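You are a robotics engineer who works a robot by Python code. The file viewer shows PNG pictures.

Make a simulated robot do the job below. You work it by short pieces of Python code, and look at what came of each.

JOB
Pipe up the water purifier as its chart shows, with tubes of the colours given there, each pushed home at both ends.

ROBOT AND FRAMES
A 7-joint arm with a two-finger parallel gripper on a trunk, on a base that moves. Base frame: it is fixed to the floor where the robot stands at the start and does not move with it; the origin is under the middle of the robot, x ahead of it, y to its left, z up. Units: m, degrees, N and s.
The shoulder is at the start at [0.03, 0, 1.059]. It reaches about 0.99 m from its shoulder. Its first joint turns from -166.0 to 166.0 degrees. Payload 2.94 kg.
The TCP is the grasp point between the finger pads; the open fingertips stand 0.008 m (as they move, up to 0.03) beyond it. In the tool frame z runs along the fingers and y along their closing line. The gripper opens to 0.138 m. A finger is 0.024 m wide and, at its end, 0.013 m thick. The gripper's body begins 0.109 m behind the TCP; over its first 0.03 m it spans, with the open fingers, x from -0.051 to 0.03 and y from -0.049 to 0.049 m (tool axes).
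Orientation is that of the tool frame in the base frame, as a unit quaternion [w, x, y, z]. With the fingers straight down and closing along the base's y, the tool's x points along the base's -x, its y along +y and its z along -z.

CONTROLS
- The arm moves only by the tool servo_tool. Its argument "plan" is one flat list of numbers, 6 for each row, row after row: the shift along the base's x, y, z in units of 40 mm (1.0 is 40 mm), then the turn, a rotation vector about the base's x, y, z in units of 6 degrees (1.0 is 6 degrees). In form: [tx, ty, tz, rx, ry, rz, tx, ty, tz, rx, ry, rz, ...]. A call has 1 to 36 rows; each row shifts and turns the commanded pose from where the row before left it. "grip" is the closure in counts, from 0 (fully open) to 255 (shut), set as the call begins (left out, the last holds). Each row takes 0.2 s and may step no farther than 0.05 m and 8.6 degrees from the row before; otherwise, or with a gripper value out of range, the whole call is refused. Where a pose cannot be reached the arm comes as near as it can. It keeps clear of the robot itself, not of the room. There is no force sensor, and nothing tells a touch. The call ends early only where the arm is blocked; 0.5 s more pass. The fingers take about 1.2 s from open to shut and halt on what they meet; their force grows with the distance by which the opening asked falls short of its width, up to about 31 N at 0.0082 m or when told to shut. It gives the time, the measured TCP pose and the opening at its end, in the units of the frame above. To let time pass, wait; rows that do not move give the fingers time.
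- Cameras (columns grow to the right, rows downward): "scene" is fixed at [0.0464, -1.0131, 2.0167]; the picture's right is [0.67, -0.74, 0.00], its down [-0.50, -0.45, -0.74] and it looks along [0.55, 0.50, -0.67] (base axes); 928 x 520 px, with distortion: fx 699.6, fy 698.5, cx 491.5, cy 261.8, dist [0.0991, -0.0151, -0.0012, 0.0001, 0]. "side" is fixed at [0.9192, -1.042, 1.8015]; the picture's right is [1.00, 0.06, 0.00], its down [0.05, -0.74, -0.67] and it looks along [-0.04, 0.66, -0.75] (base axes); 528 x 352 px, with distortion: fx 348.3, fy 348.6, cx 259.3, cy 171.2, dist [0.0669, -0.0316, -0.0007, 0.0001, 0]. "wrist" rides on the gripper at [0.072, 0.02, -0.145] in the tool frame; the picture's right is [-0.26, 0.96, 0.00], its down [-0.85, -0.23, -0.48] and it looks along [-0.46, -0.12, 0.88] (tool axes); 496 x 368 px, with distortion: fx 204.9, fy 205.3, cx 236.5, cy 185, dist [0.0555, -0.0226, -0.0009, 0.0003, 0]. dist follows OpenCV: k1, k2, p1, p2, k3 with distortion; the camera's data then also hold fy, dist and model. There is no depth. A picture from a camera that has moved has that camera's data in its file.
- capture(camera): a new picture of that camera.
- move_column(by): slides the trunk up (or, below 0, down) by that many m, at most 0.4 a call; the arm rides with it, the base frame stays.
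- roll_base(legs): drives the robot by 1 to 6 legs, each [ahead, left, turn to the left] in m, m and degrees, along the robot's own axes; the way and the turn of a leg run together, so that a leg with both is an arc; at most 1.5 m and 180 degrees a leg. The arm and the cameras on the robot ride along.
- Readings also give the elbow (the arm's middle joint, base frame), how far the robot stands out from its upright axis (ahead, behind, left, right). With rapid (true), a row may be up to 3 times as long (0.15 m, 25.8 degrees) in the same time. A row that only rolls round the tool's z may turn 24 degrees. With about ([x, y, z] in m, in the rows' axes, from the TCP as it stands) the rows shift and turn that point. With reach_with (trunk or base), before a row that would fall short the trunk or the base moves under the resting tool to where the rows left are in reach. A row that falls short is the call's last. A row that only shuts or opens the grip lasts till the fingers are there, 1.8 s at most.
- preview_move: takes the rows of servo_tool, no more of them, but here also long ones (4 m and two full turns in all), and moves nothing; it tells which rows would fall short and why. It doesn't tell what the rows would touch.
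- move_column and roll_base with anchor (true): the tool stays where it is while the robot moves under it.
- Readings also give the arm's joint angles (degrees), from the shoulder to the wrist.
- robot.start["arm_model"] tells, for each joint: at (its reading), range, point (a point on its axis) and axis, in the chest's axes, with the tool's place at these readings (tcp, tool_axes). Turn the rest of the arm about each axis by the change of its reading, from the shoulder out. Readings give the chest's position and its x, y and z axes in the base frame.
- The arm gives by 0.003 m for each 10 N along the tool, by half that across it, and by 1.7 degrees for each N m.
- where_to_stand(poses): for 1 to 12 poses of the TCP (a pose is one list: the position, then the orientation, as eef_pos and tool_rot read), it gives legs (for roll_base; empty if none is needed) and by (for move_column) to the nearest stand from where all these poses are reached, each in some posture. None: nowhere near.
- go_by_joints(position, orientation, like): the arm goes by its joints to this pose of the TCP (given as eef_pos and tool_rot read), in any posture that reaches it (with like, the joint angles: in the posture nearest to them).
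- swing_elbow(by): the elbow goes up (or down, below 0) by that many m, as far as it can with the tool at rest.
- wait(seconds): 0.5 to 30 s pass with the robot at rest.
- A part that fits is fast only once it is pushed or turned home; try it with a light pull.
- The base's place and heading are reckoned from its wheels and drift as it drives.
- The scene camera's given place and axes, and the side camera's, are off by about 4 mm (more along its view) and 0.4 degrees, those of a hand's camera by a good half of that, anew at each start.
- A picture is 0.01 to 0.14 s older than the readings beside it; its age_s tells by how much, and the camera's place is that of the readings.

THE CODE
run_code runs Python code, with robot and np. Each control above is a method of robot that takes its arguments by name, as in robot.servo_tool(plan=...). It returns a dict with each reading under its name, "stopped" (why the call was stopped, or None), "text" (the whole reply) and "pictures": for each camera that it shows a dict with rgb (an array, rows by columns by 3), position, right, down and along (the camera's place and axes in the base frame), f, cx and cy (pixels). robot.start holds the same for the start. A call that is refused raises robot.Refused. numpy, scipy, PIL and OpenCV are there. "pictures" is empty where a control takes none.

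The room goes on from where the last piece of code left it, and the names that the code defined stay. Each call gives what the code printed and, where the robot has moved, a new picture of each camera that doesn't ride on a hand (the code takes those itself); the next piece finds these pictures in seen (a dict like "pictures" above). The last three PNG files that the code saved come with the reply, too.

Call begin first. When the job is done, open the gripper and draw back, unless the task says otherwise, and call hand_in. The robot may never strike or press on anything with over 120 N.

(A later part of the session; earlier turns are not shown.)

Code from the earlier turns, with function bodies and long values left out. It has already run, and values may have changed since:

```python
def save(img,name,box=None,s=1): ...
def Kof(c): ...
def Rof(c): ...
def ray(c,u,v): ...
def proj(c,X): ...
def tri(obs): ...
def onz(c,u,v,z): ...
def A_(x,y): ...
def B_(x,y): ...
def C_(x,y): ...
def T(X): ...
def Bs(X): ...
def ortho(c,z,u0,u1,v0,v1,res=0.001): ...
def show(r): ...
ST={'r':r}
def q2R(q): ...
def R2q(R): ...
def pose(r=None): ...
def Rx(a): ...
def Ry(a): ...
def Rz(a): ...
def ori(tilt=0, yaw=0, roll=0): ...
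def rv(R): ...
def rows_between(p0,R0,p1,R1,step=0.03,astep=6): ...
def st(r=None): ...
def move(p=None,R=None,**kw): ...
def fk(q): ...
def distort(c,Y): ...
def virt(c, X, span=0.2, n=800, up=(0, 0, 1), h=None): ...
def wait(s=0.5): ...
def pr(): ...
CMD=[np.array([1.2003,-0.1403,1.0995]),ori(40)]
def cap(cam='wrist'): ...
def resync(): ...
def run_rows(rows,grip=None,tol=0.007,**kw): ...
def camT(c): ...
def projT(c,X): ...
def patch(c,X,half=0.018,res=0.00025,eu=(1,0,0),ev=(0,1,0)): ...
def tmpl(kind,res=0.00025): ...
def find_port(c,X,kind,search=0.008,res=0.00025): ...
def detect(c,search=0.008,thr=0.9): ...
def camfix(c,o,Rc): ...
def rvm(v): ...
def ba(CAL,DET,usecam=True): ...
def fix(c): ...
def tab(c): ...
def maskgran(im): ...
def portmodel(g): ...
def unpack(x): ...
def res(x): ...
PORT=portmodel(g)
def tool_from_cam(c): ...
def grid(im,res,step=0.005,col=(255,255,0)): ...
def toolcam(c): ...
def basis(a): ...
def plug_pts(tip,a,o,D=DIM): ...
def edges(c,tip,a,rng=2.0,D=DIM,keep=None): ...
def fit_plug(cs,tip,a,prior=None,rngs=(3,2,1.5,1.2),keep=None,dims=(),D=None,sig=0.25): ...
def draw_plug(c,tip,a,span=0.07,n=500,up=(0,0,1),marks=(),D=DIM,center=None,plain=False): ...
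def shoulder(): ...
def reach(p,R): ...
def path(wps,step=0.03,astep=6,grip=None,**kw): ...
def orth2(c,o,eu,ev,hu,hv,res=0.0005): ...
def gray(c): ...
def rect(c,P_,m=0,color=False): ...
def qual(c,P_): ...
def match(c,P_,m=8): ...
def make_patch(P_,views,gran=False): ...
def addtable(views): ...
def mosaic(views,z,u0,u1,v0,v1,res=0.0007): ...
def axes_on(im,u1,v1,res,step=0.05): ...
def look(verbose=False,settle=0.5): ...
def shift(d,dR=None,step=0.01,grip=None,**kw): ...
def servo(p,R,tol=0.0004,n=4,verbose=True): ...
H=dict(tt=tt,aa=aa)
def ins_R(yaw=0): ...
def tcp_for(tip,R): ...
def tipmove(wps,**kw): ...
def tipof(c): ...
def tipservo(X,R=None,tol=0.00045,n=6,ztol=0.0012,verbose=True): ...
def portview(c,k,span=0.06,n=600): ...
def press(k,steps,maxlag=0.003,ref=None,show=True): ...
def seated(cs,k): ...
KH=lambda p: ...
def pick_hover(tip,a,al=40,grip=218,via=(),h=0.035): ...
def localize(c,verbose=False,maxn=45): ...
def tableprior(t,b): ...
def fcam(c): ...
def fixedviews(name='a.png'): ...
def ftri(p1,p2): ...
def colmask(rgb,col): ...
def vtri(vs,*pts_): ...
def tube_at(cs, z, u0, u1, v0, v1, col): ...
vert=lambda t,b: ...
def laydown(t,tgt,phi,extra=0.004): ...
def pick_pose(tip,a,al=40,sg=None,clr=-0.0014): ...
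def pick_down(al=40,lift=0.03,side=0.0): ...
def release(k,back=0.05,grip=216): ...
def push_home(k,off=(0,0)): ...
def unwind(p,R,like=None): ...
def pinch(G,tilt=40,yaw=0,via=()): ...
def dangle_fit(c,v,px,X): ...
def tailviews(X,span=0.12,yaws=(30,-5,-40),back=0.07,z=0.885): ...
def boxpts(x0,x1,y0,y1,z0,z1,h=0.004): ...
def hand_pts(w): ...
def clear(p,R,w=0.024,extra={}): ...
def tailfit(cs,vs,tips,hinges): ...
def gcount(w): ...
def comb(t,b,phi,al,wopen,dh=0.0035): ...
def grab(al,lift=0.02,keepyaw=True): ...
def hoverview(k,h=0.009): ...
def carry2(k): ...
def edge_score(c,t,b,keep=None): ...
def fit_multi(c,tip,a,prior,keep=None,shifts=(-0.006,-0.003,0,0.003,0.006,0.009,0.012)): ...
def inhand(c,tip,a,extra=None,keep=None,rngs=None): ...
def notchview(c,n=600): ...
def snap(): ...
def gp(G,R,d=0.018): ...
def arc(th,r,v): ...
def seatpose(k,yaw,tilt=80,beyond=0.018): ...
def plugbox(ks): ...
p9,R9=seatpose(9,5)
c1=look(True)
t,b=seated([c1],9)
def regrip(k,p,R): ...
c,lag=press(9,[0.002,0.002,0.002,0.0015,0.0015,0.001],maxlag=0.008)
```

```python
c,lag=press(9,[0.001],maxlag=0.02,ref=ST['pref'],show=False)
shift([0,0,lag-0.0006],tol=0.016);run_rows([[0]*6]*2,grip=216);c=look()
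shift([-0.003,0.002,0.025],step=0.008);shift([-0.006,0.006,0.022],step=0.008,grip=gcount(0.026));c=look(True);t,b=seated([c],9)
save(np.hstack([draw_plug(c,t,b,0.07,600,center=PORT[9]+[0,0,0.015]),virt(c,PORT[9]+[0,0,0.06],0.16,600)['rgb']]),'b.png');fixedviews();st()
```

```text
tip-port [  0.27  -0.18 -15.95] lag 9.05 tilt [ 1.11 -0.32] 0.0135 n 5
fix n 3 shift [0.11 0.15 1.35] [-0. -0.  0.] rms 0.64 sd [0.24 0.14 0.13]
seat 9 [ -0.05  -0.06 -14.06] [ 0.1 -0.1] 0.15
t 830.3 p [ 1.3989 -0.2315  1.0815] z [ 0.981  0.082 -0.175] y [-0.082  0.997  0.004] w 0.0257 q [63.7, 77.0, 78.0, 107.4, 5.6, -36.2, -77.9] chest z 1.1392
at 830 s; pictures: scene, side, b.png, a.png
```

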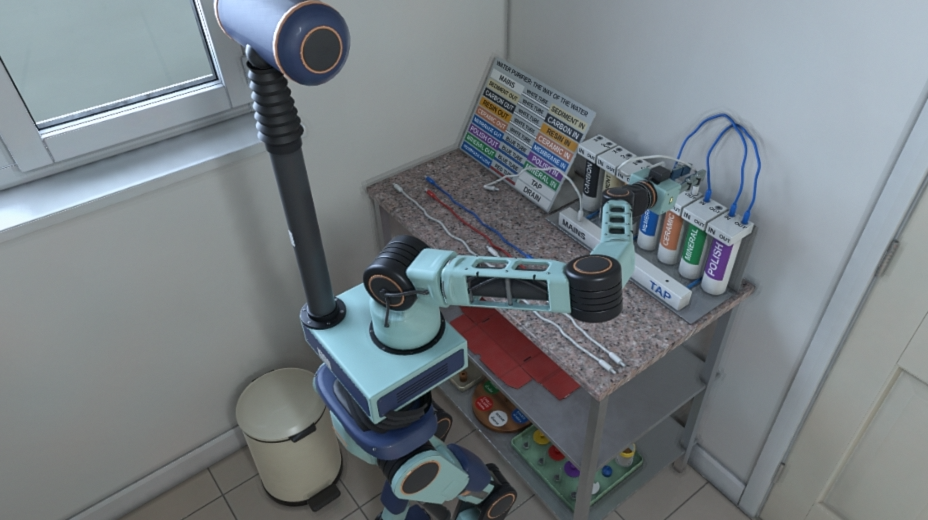

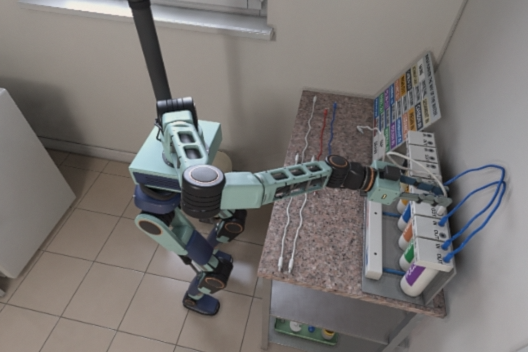

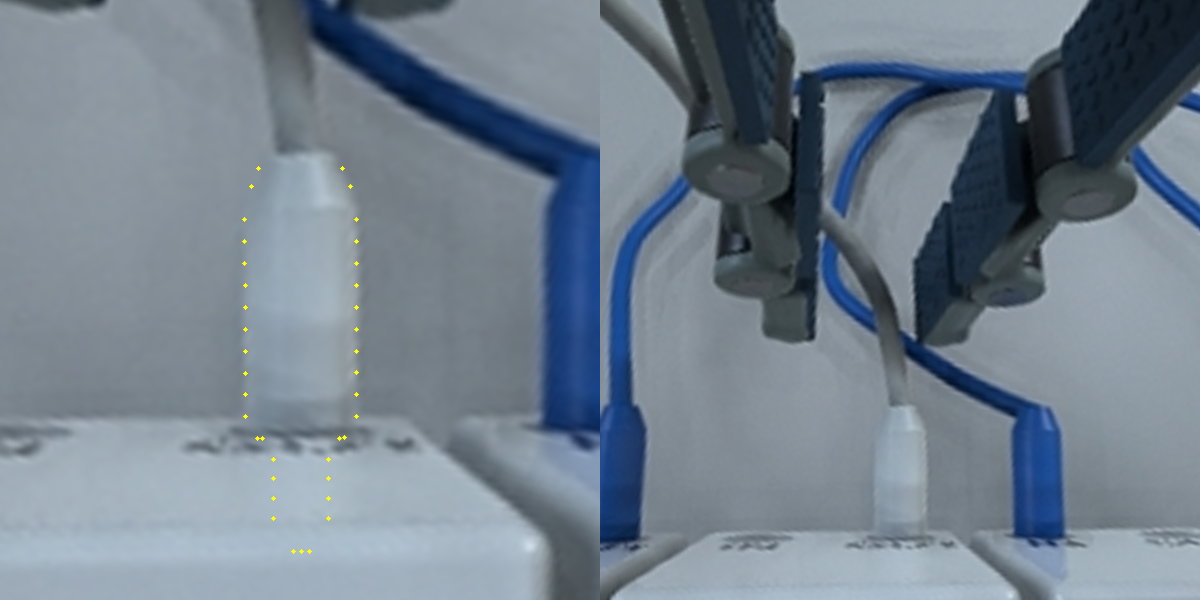

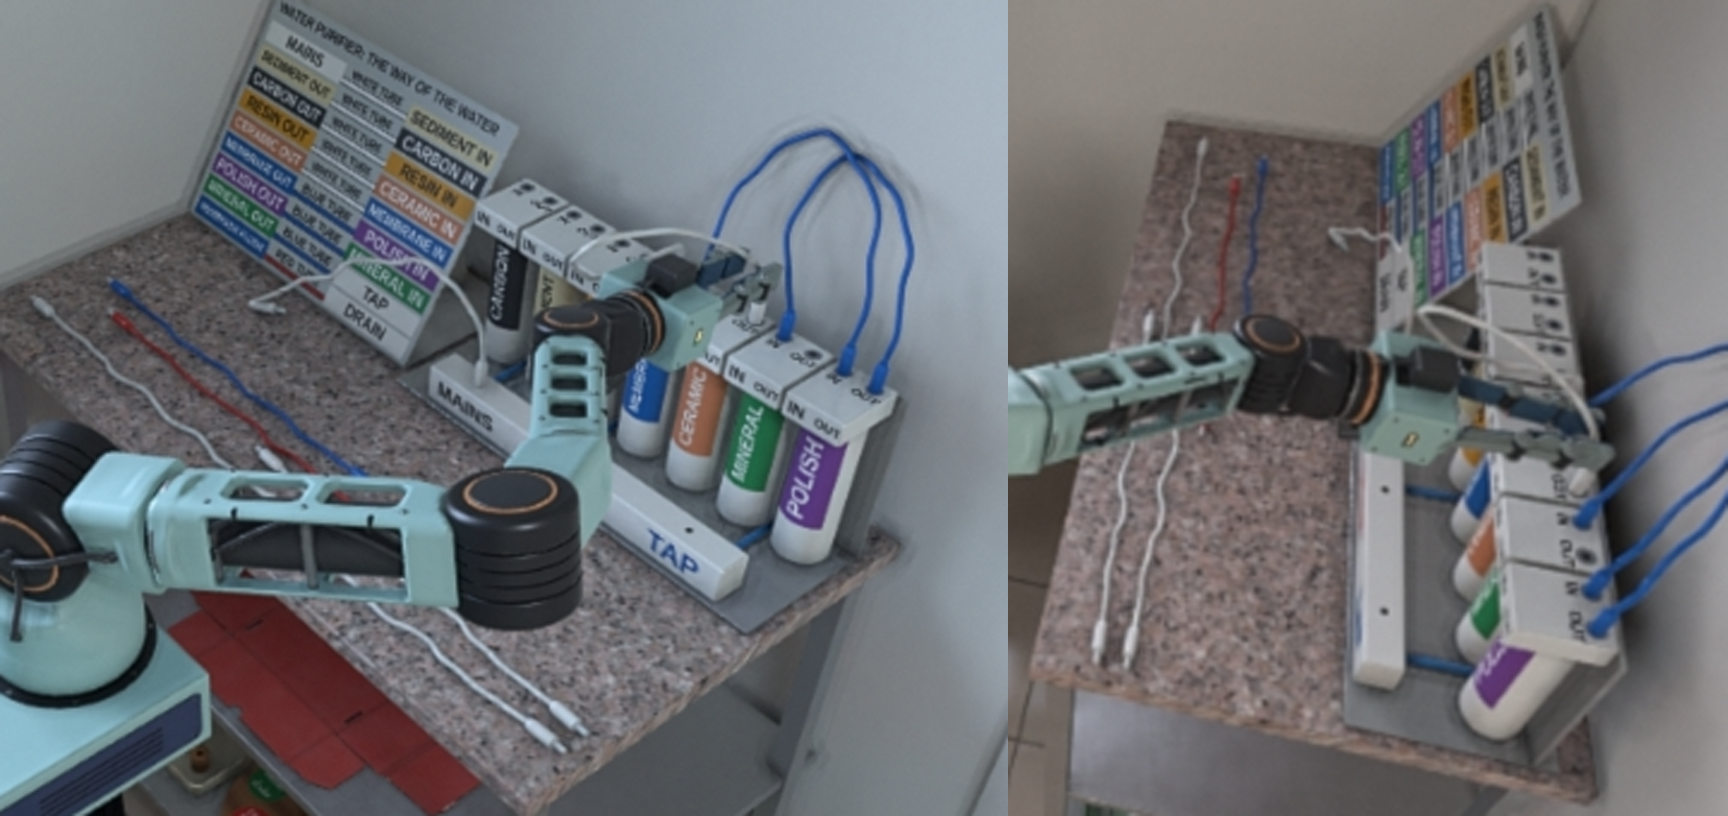

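```python
path([([1.392,-0.2215,1.103],ori(80,5,-30))],step=0.008,astep=4)
c=look();ims=[virt(c,PORT[9]+[0,0,0.065],0.14,600)['rgb']]
run_rows([[0]*6]*3,grip=246);print(ST['r']['gripper_width']);c=look();ims.append(virt(c,PORT[9]+[0,0,0.065],0.14,600)['rgb'])
save(np.hstack(ims),'b.png');fixedviews();st()
```

```text
0.005
t 835.3 p [ 1.3905 -0.2225  1.1019] z [ 0.982  0.084 -0.169] y [-0.157  0.859 -0.488] w 0.0061 q [61.3, 64.7, 70.8, 109.6, 1.4, -36.7, -90.7] chest z 1.1437
at 836 s; pictures: scene, side, b.png, a.png
```

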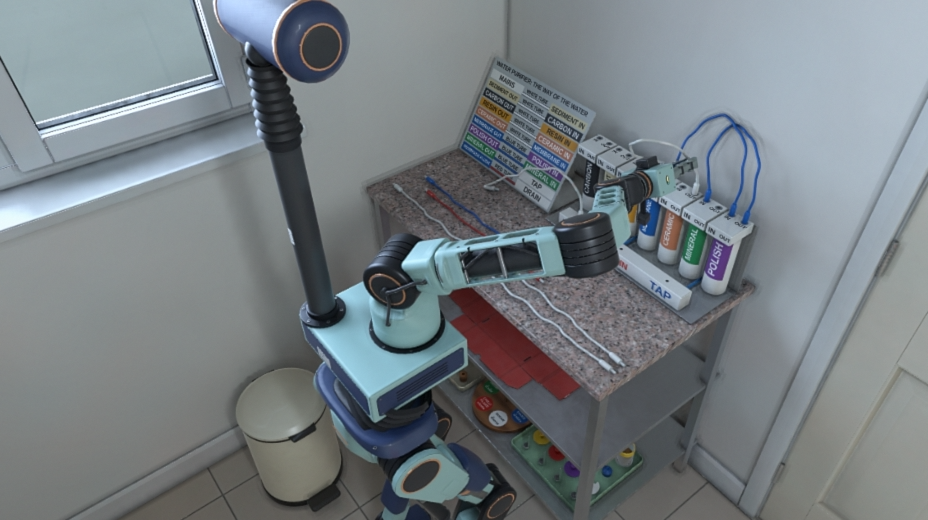

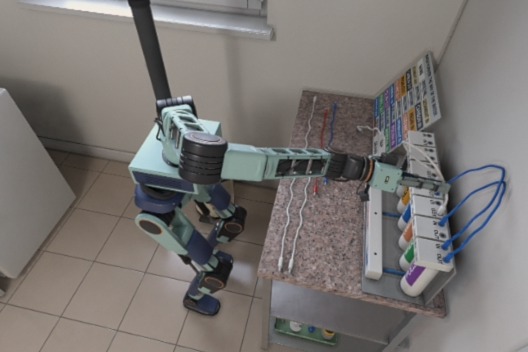

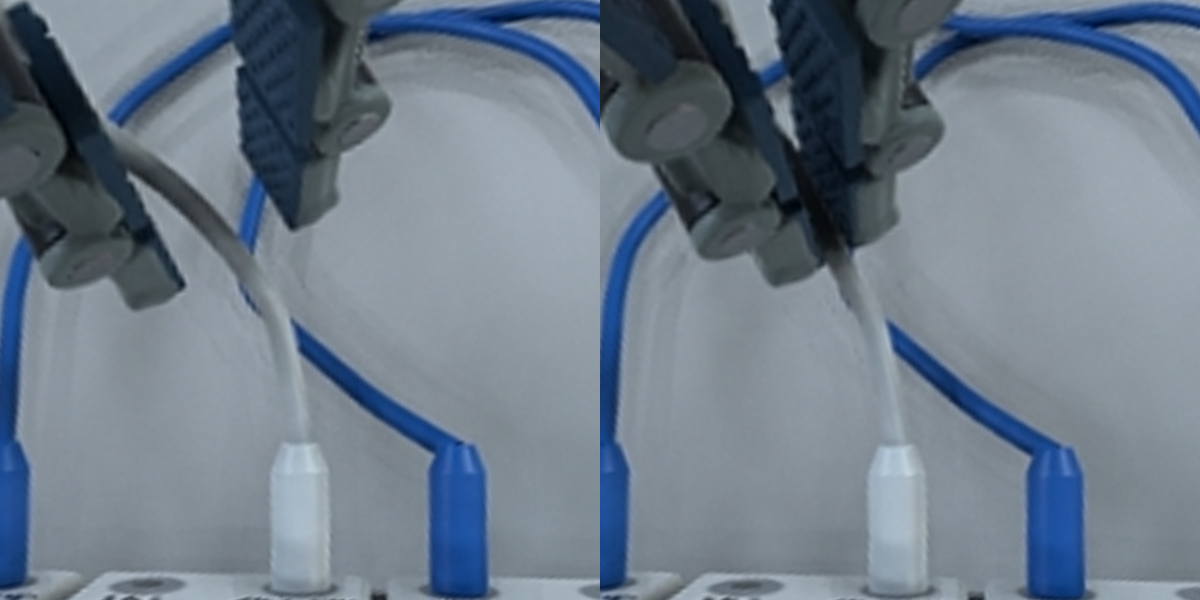

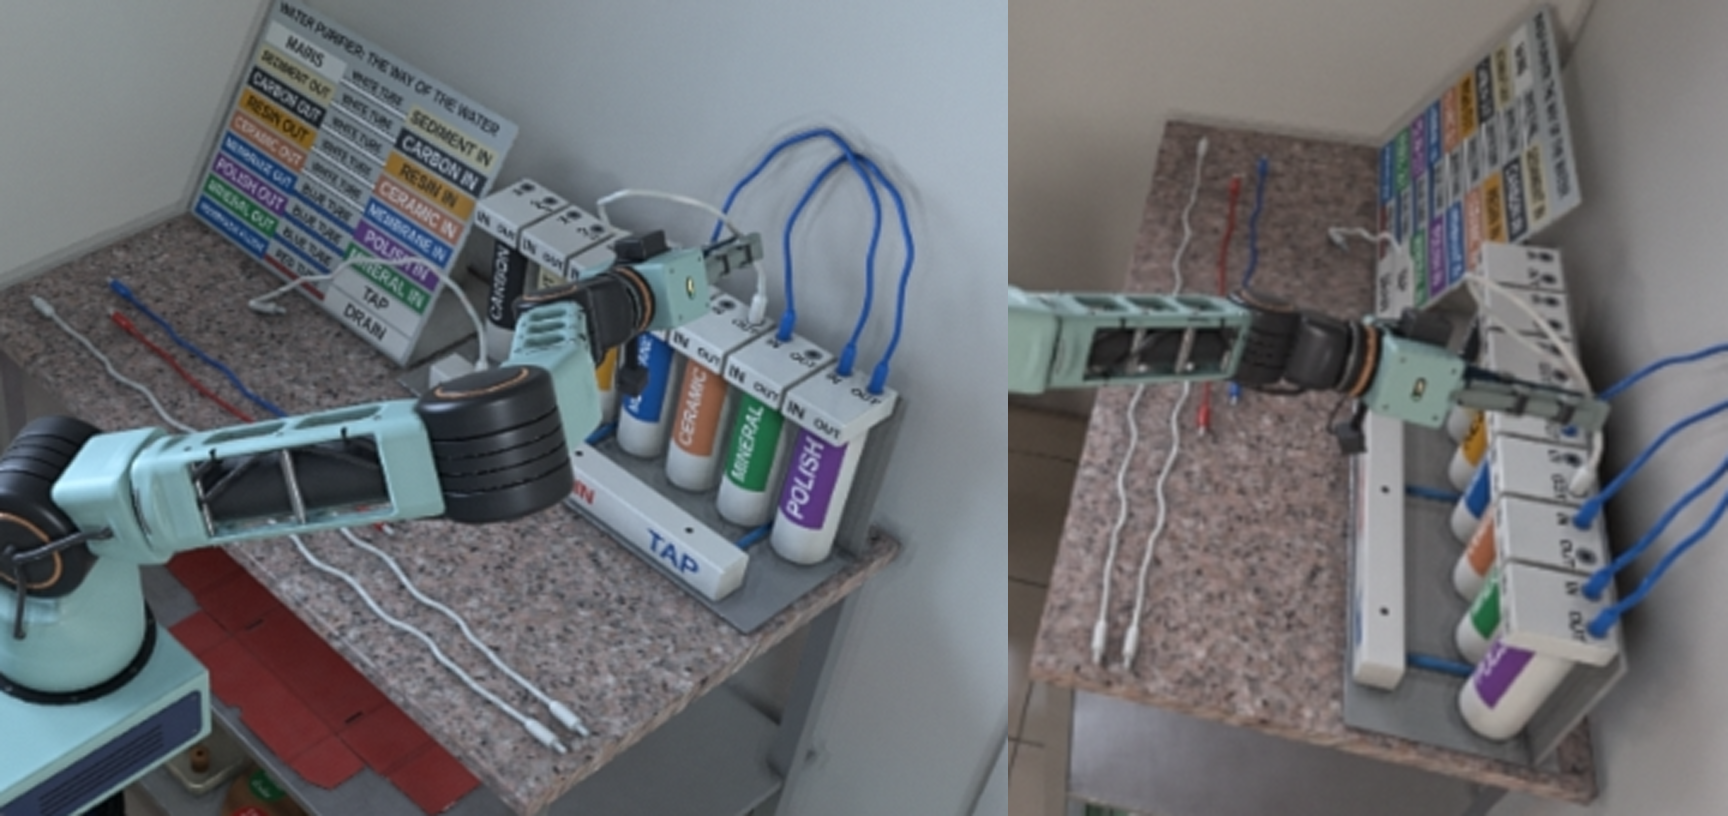

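```python
ims=[]
path([gp([1.421,-0.222,1.0995],ori(66,4,-27),0.02),gp([1.431,-0.223,1.0995],ori(54,2,-24),0.02)],step=0.008,astep=4)
c=look();ims.append(virt(c,PORT[9]+[0.0,0.04,0.075],0.26,600)['rgb'])
path([gp([1.447,-0.224,1.0945],ori(40,0,-20),0.02)],step=0.008,astep=4)
c=look();ims.append(virt(c,PORT[9]+[0.0,0.04,0.075],0.26,600)['rgb'])
path([gp([1.459,-0.226,1.086],ori(31,0,-15),0.02)],step=0.008,astep=4)
c=look();ims.append(virt(c,PORT[9]+[0.0,0.04,0.075],0.26,600)['rgb'])
save(np.hstack(ims),'b.png');fixedviews();st()
```

```text
t 842.3 p [ 1.4497 -0.2264  1.1064] z [ 0.524 -0.003 -0.852] y [-0.213  0.968 -0.135] w 0.0061 q [-8.6, 52.8, -37.9, 49.6, 41.1, 55.5, -37.7] chest z 1.1437
at 842 s; pictures: scene, side, b.png, a.png
```

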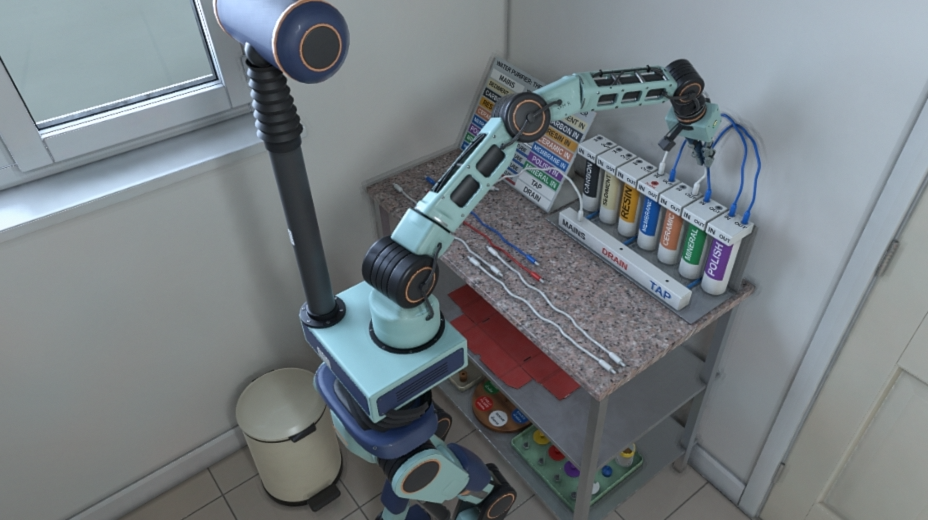

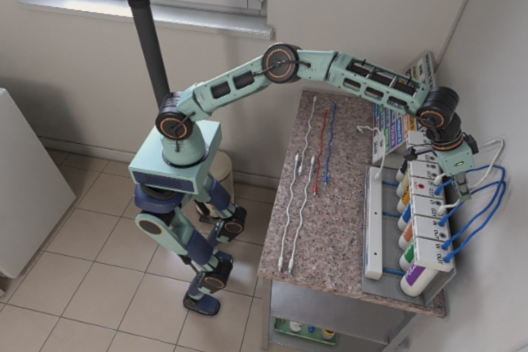

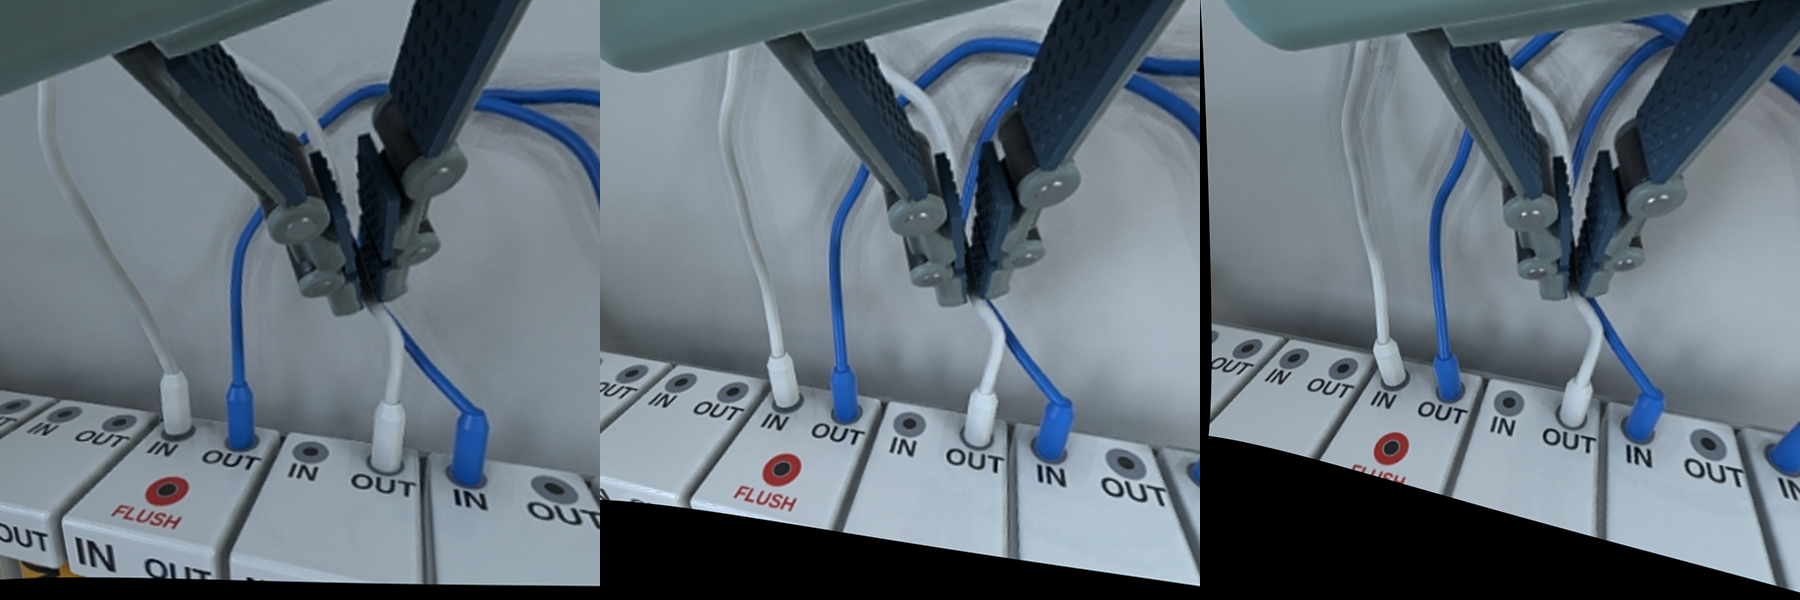

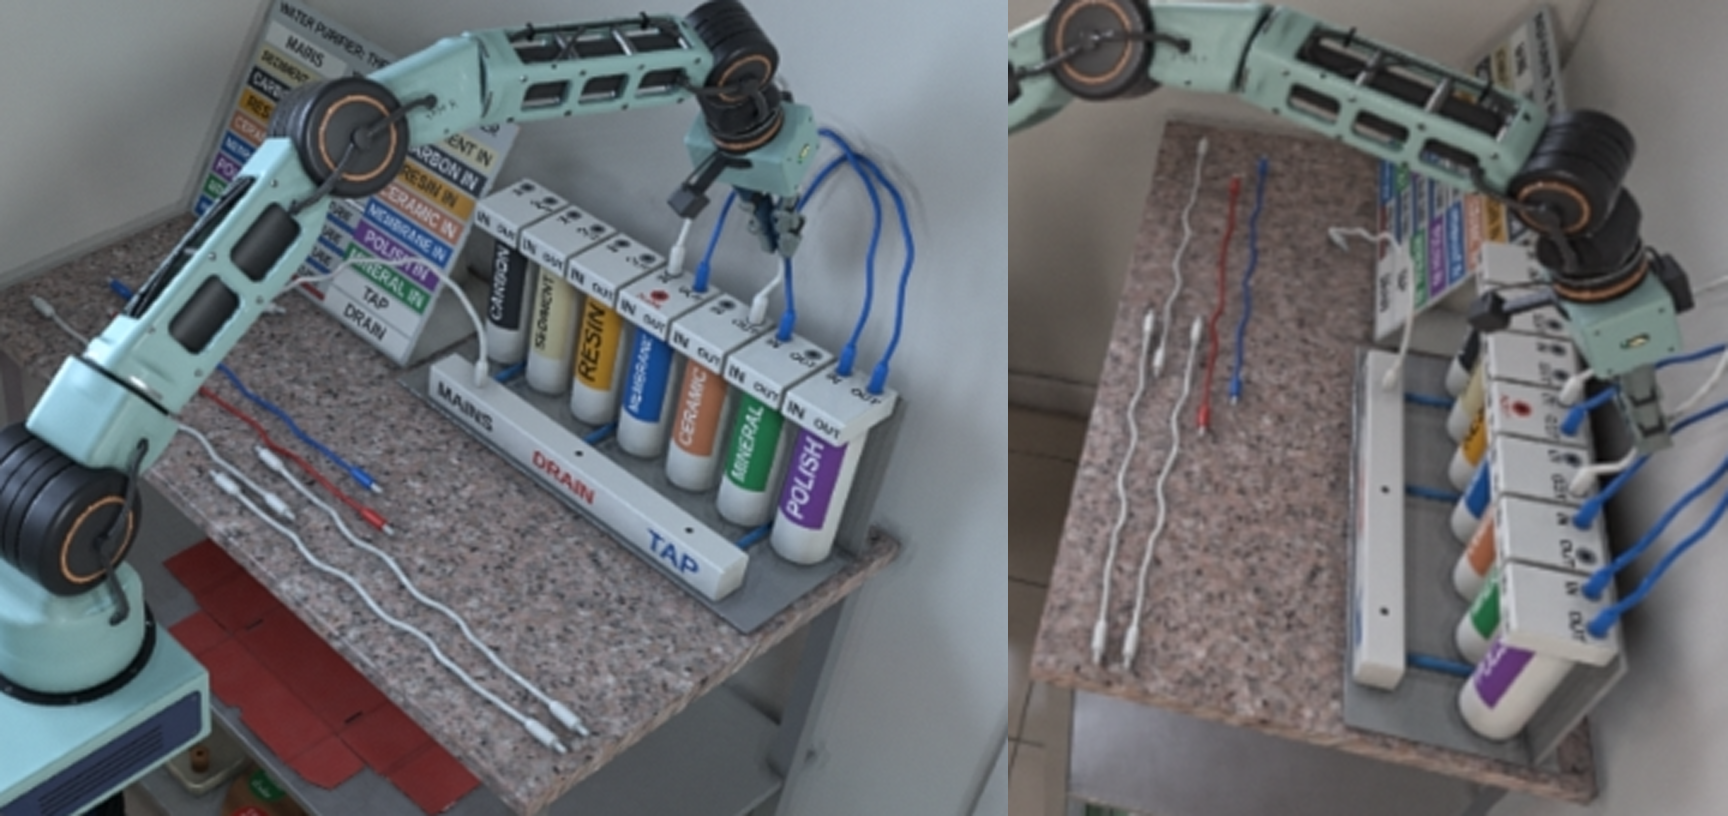

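```python
ims=[];wait(2)
run_rows([[0]*6]*3,grip=gcount(0.04));c=look();ims.append(virt(c,PORT[9]+[0.0,0.04,0.075],0.26,600)['rgb'])
wait(4);c=look();ims.append(virt(c,PORT[9]+[0.0,0.04,0.075],0.26,600)['rgb'])
save(np.hstack(ims),'b.png');fixedviews();st()
```

```text
t 850.4 p [ 1.4469 -0.2287  1.1028] z [ 0.513 -0.003 -0.858] y [-0.216  0.967 -0.133] w 0.0398 q [-8.5, 52.8, -37.7, 49.9, 40.9, 55.7, -37.8] chest z 1.1437
at 850 s; pictures: scene, side, b.png, a.png
```

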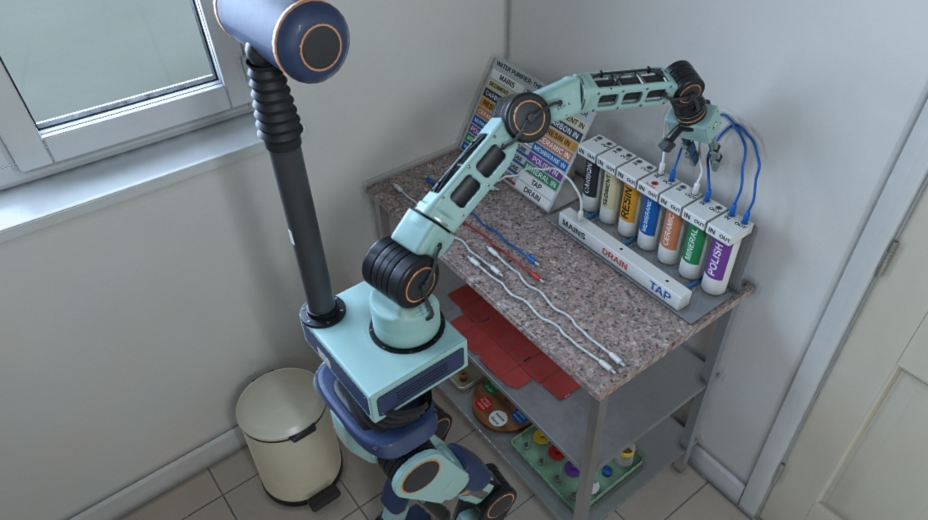

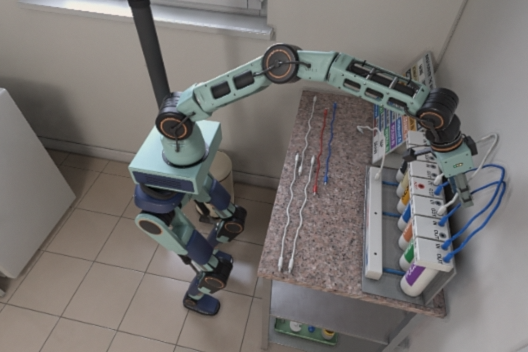

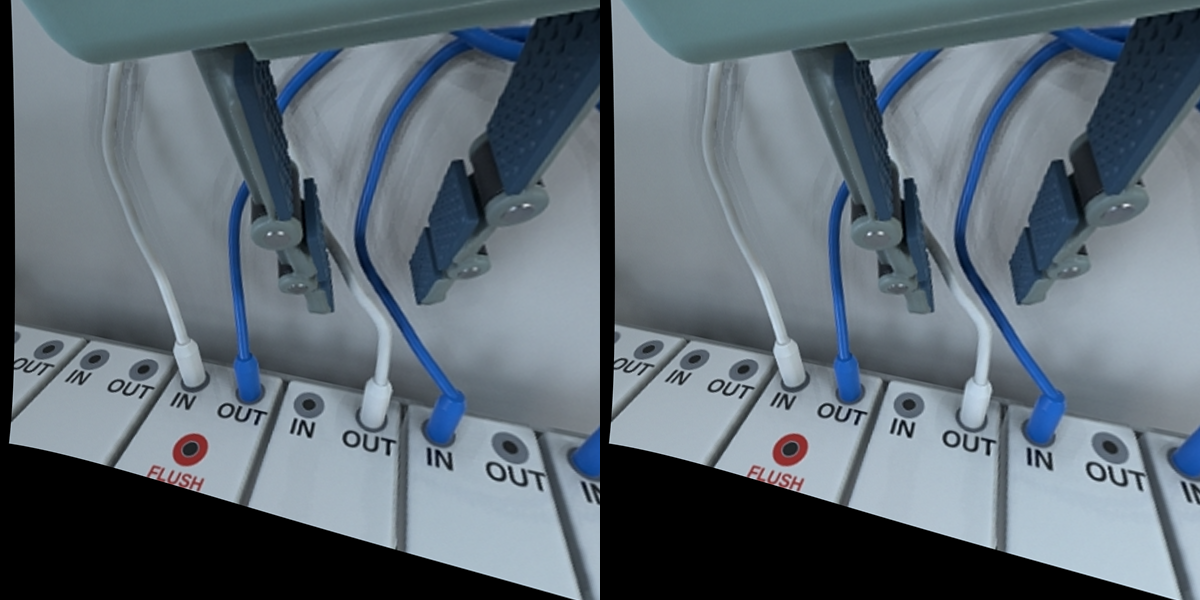

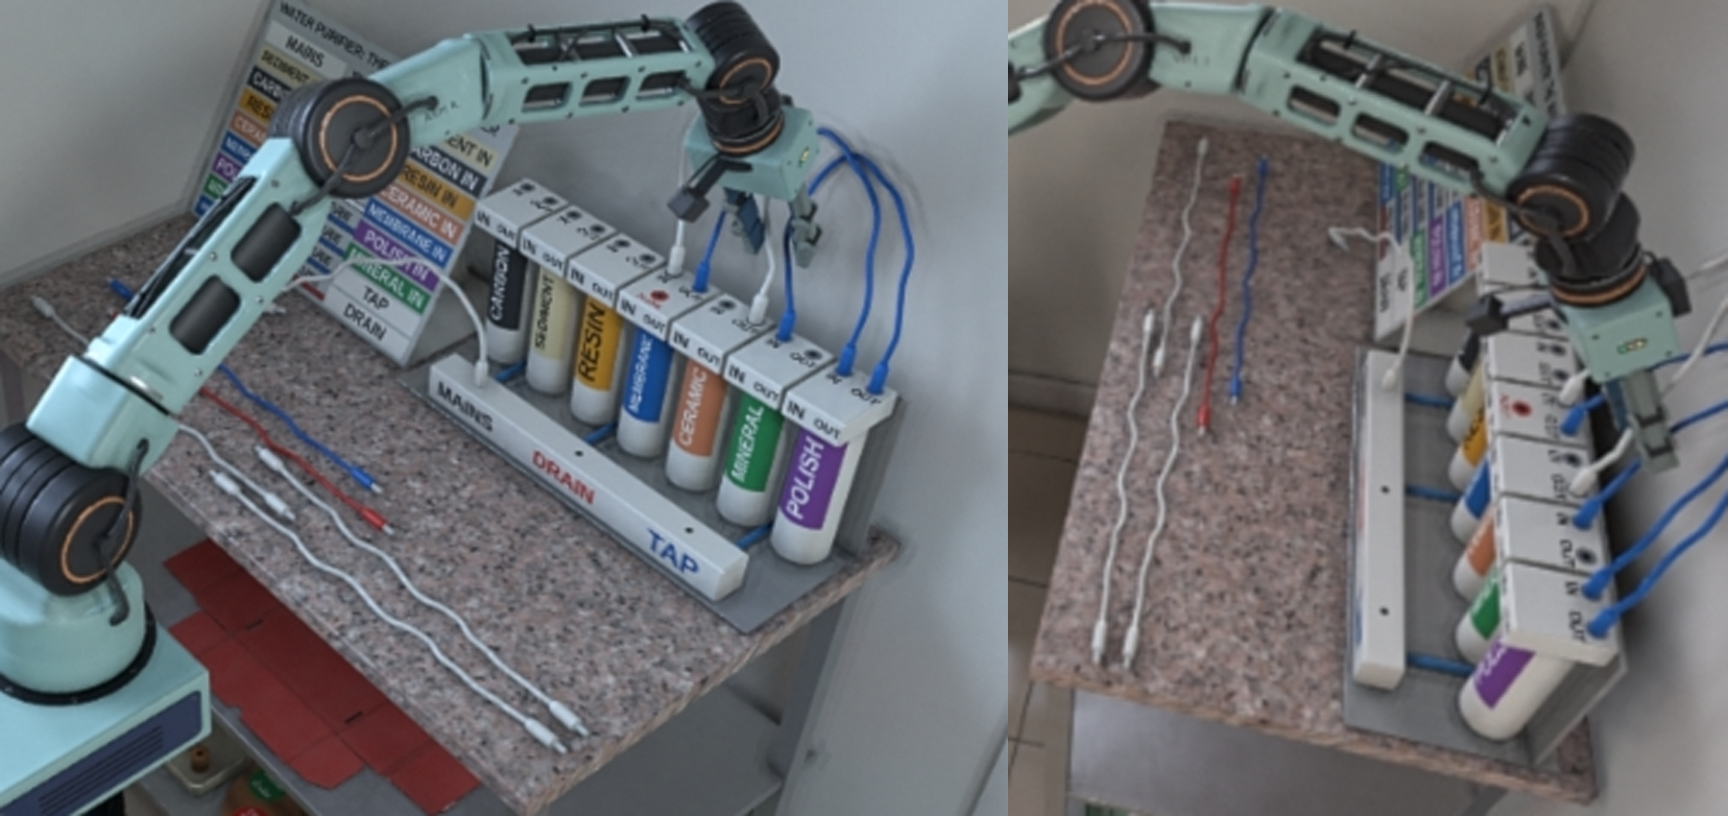

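```python
ims=[]
for d in ([-0.018,0.004,0],[-0.03,0.003,0.002],[-0.05,0,0.005]):
    shift(d,step=0.008);c=look();ims.append(virt(c,PORT[9]+[0.0,0.04,0.075],0.26,600)['rgb'])
wait(3);save(np.hstack(ims),'b.png');fixedviews();st()
```

```text
t 859.5 p [ 1.3487 -0.2208  1.1097] z [ 0.513 -0.003 -0.858] y [-0.216  0.967 -0.133] w 0.0398 q [-18.9, 34.8, -39.8, 81.7, 39.0, 43.7, -46.2] chest z 1.1436
at 859 s; pictures: scene, side, b.png, a.png
```

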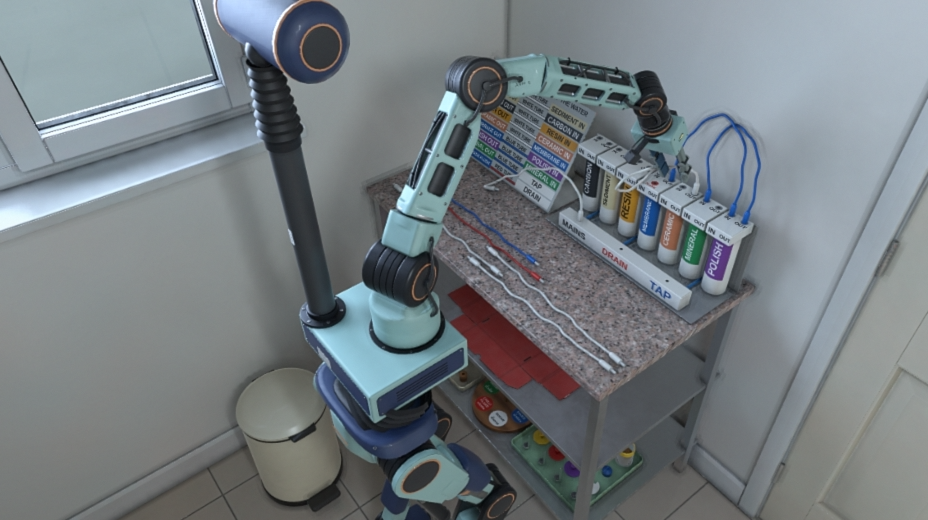

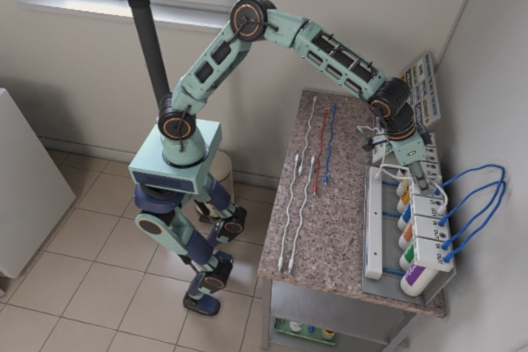

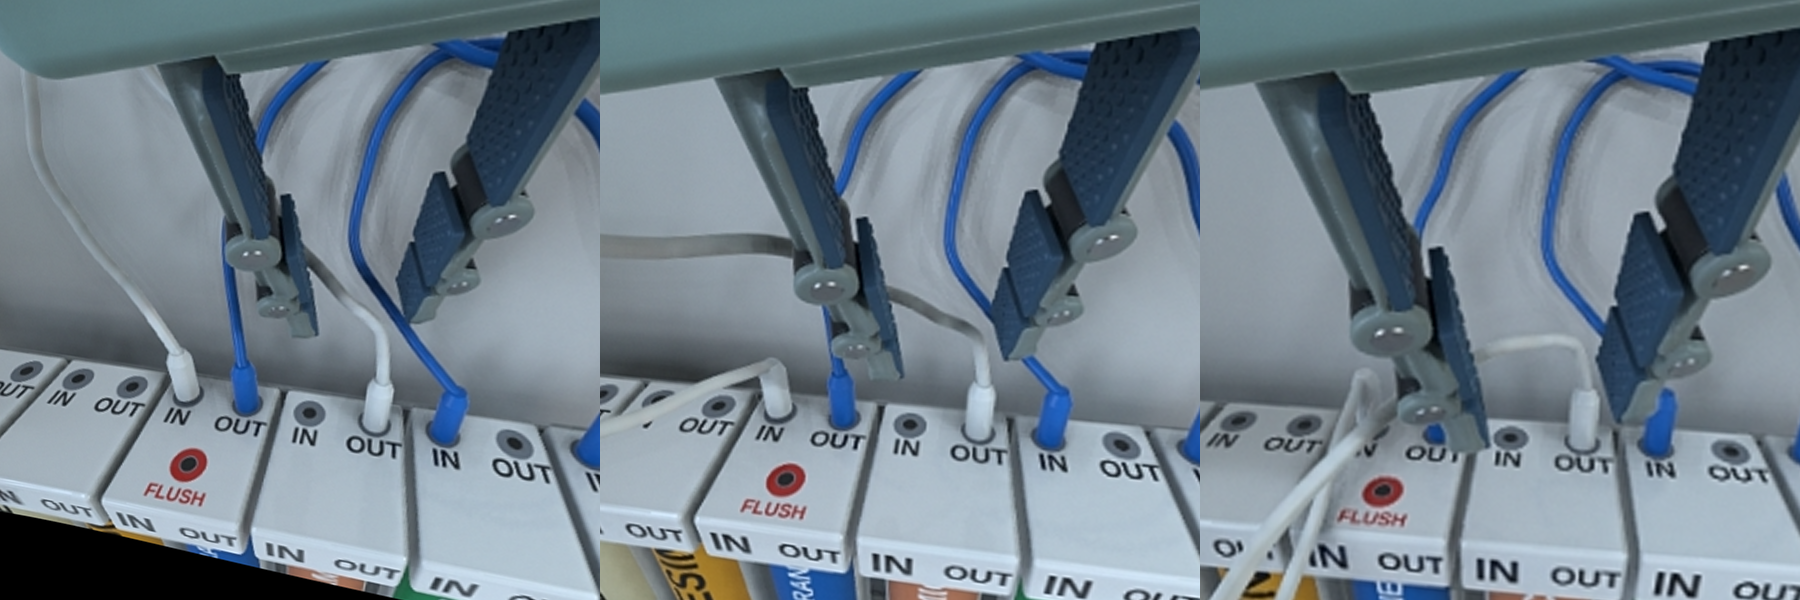

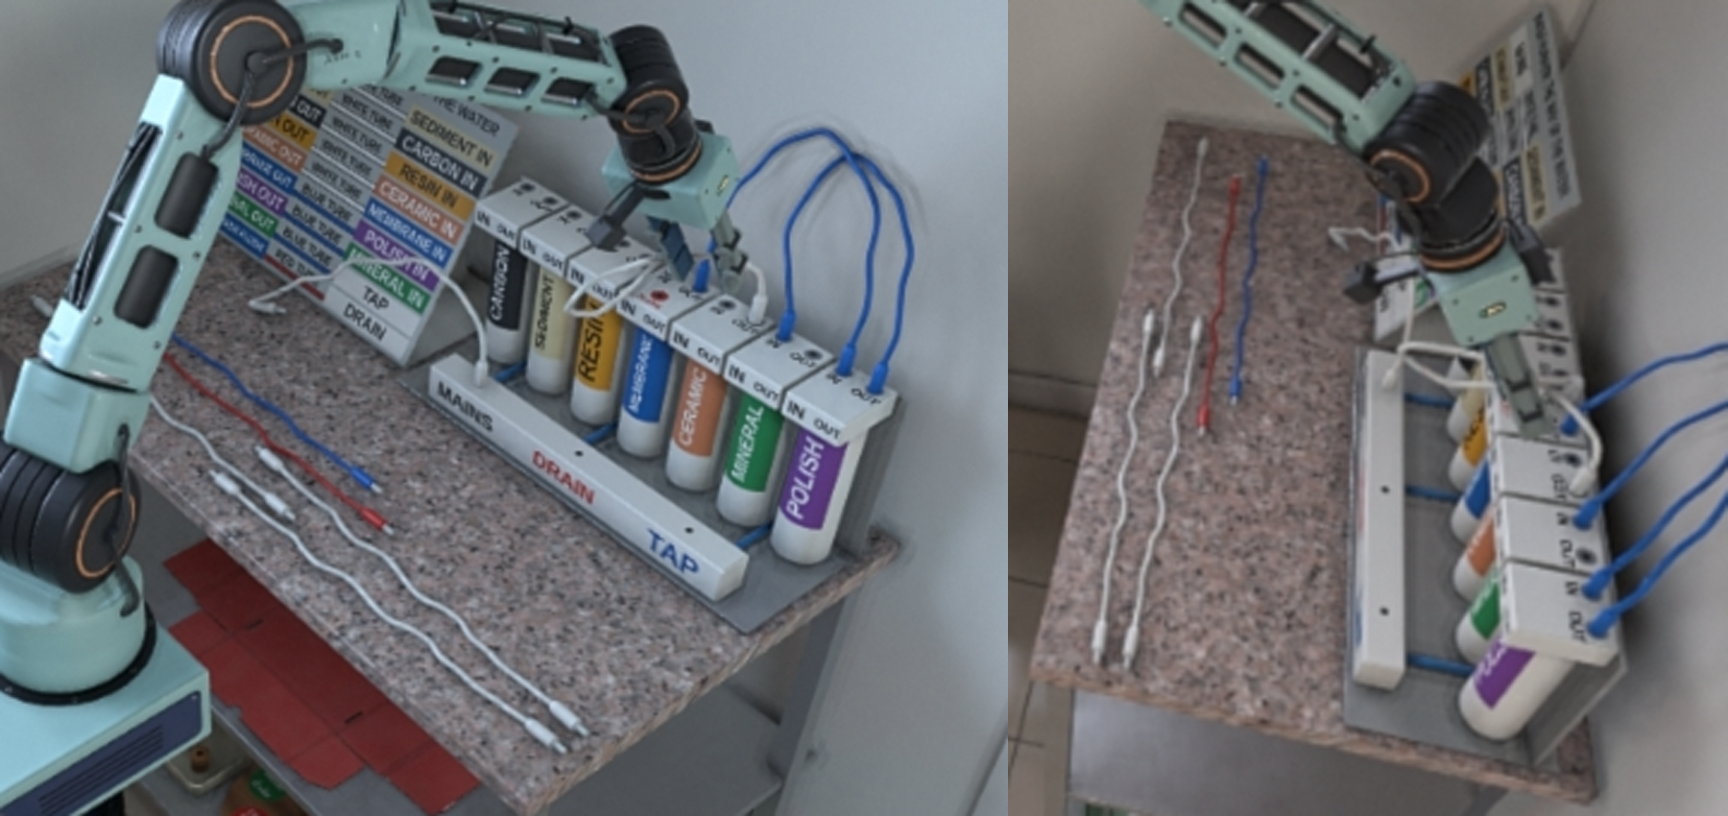

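```python
ims=[]
shift([-0.005,-0.008,0.025],step=0.008);c=look();ims.append(virt(c,PORT[9]+[-0.05,0.06,0.05],0.26,600)['rgb'])
shift([-0.02,-0.005,0.04],step=0.012);c=look();ims.append(virt(c,PORT[9]+[-0.05,0.06,0.05],0.26,600)['rgb'])
wait(3);c=look();ims.append(virt(c,PORT[9]+[-0.05,0.06,0.05],0.26,600)['rgb']);save(np.hstack(ims),'b.png');fixedviews();st()
```

```text
t 866.3 p [ 1.3255 -0.2339  1.174 ] z [ 0.513 -0.003 -0.858] y [-0.216  0.967 -0.133] w 0.0398 q [-19.9, 28.5, -42.5, 80.7, 34.0, 50.0, -43.9] chest z 1.1436
at 866 s; pictures: scene, side, b.png, a.png
```

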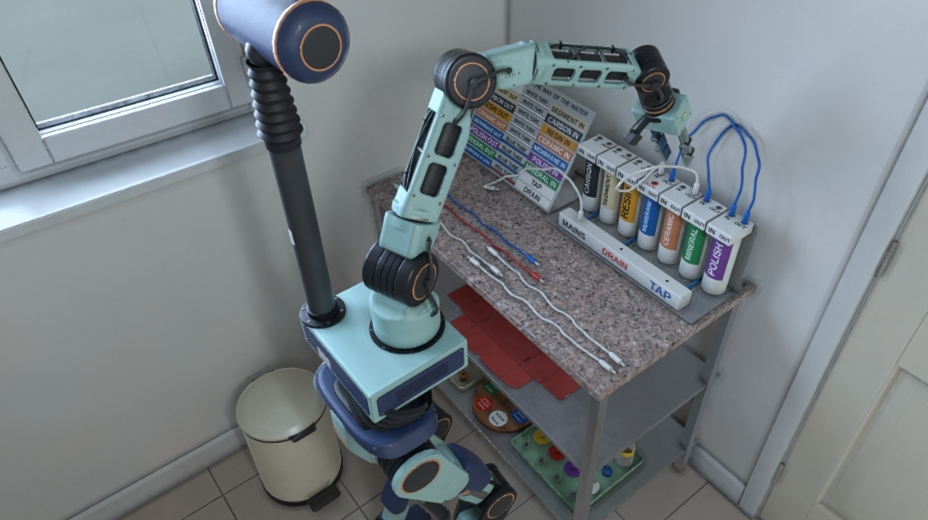

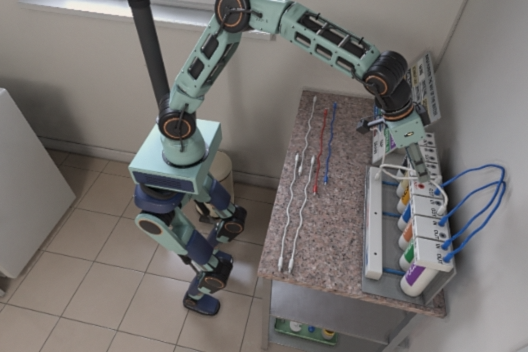

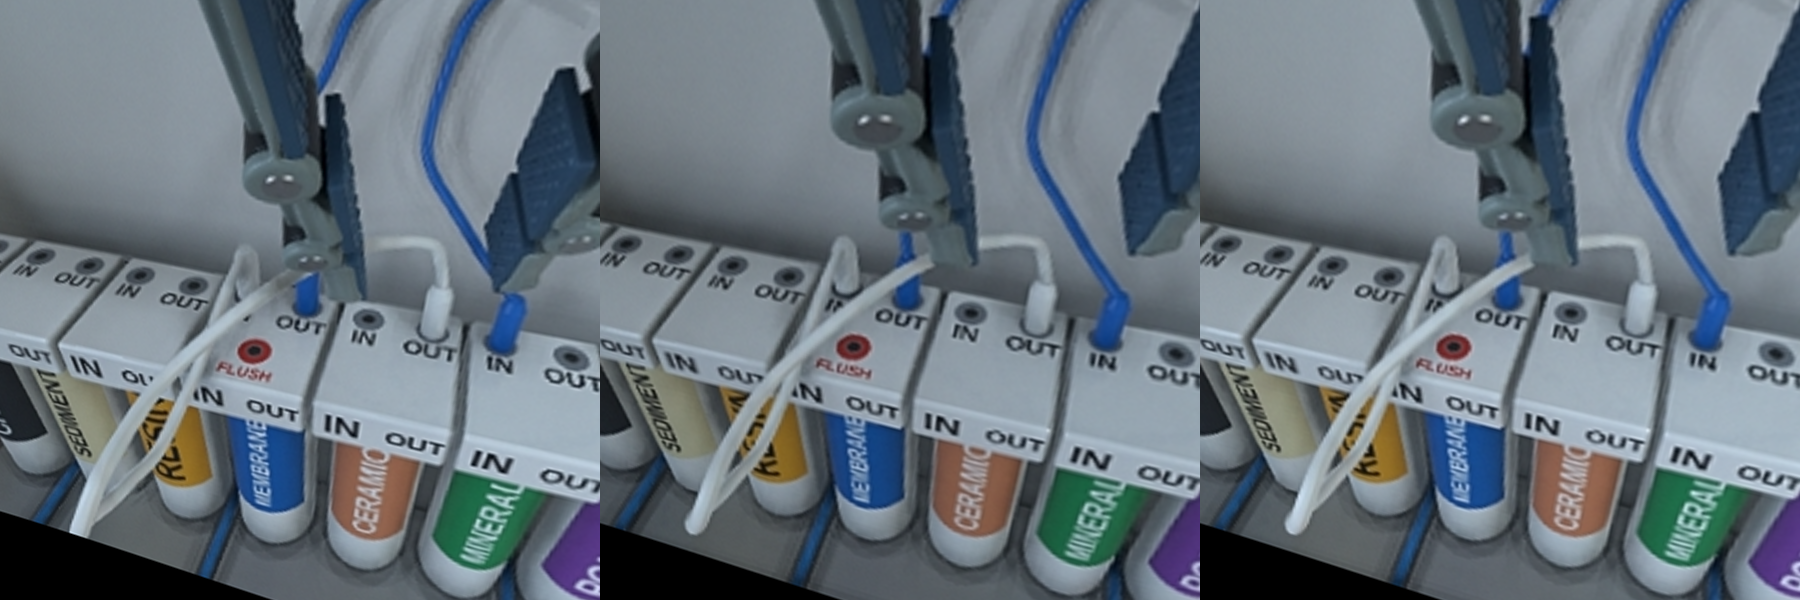

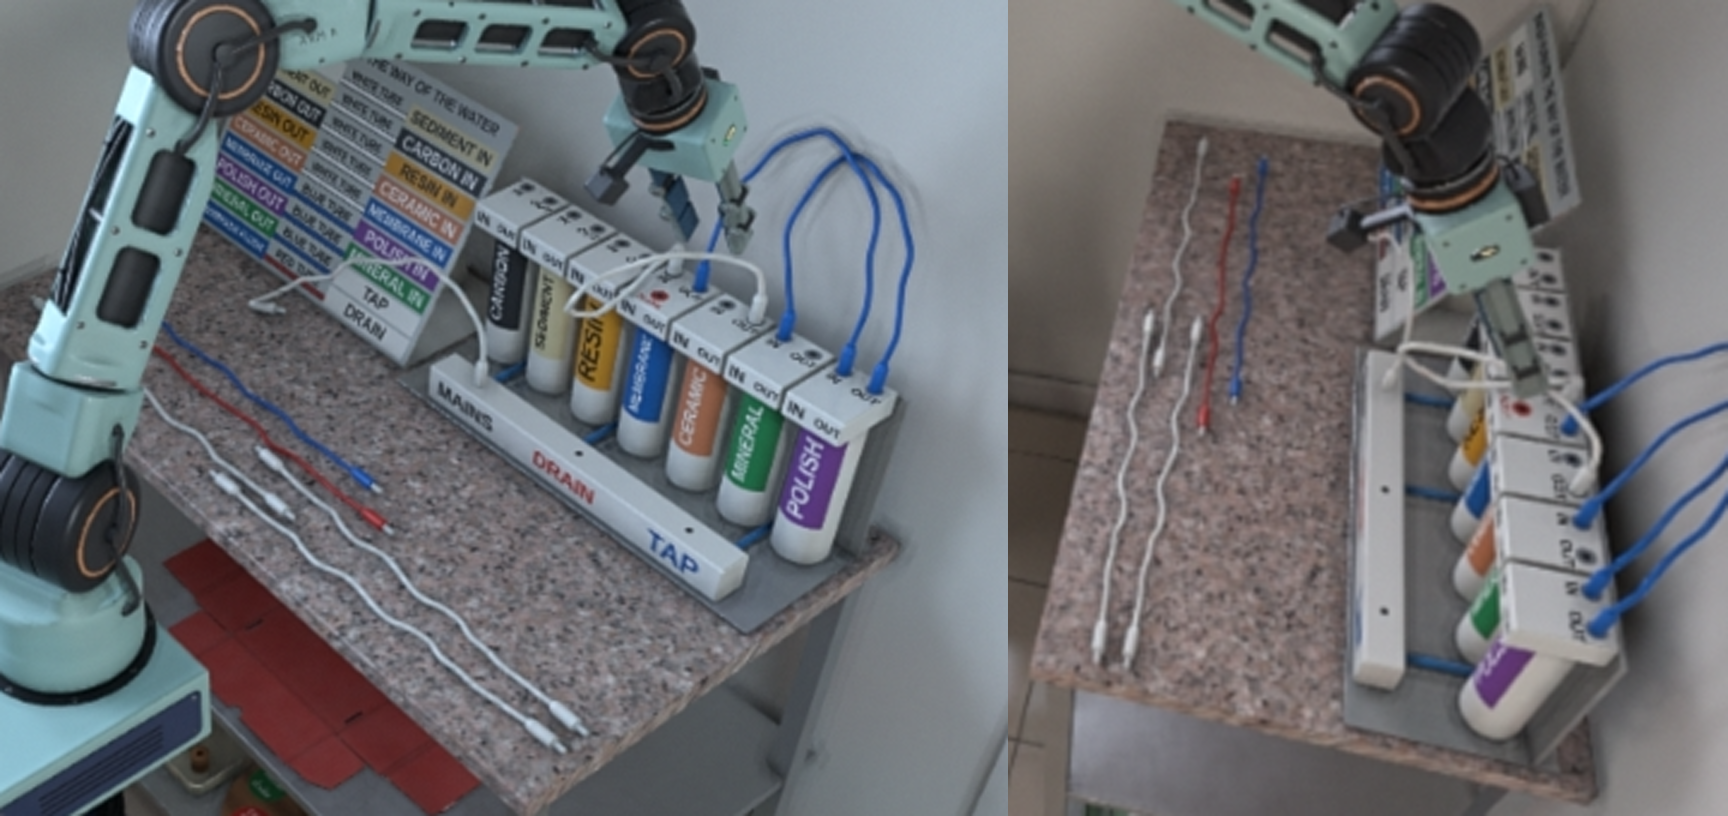

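```python
cs=[]
for p_,R_ in [([1.33,-0.20,1.17],ori(35,-15)),([1.32,-0.27,1.15],ori(50,20)),([1.33,-0.30,1.10],ori(75,30))]:
    move(p_,R_,grip=40);cs.append(look(True))
vs=[virt(c_,[1.39,-0.19,1.07],0.2,600) for c_ in cs]
save(np.hstack([v['rgb'] for v in vs]),'b.png')
fixedviews('a.png');st()
```

```text
fix n 21 shift [0.3  0.08 0.15] [-0.02 -0.01  0.03] rms 0.38 sd [0.18 0.25 0.18]
fix n 17 shift [ 1.13 -0.08  0.99] [ 0.05 -0.01 -0.01] rms 0.59 sd [0.19 0.24 0.21]
fix n 9 shift [0.07 0.99 1.6 ] [ 0.03 -0.01  0.03] rms 0.79 sd [0.22 0.18 0.17]
t 872.6 p [ 1.3295 -0.3035  1.0991] z [ 0.836  0.483 -0.26 ] y [-0.498  0.867  0.006] w 0.1166 q [22.9, 39.6, -13.7, 98.1, 104.8, 66.9, -133.9] chest z 1.1419
at 873 s; pictures: scene, side, b.png, a.png
```

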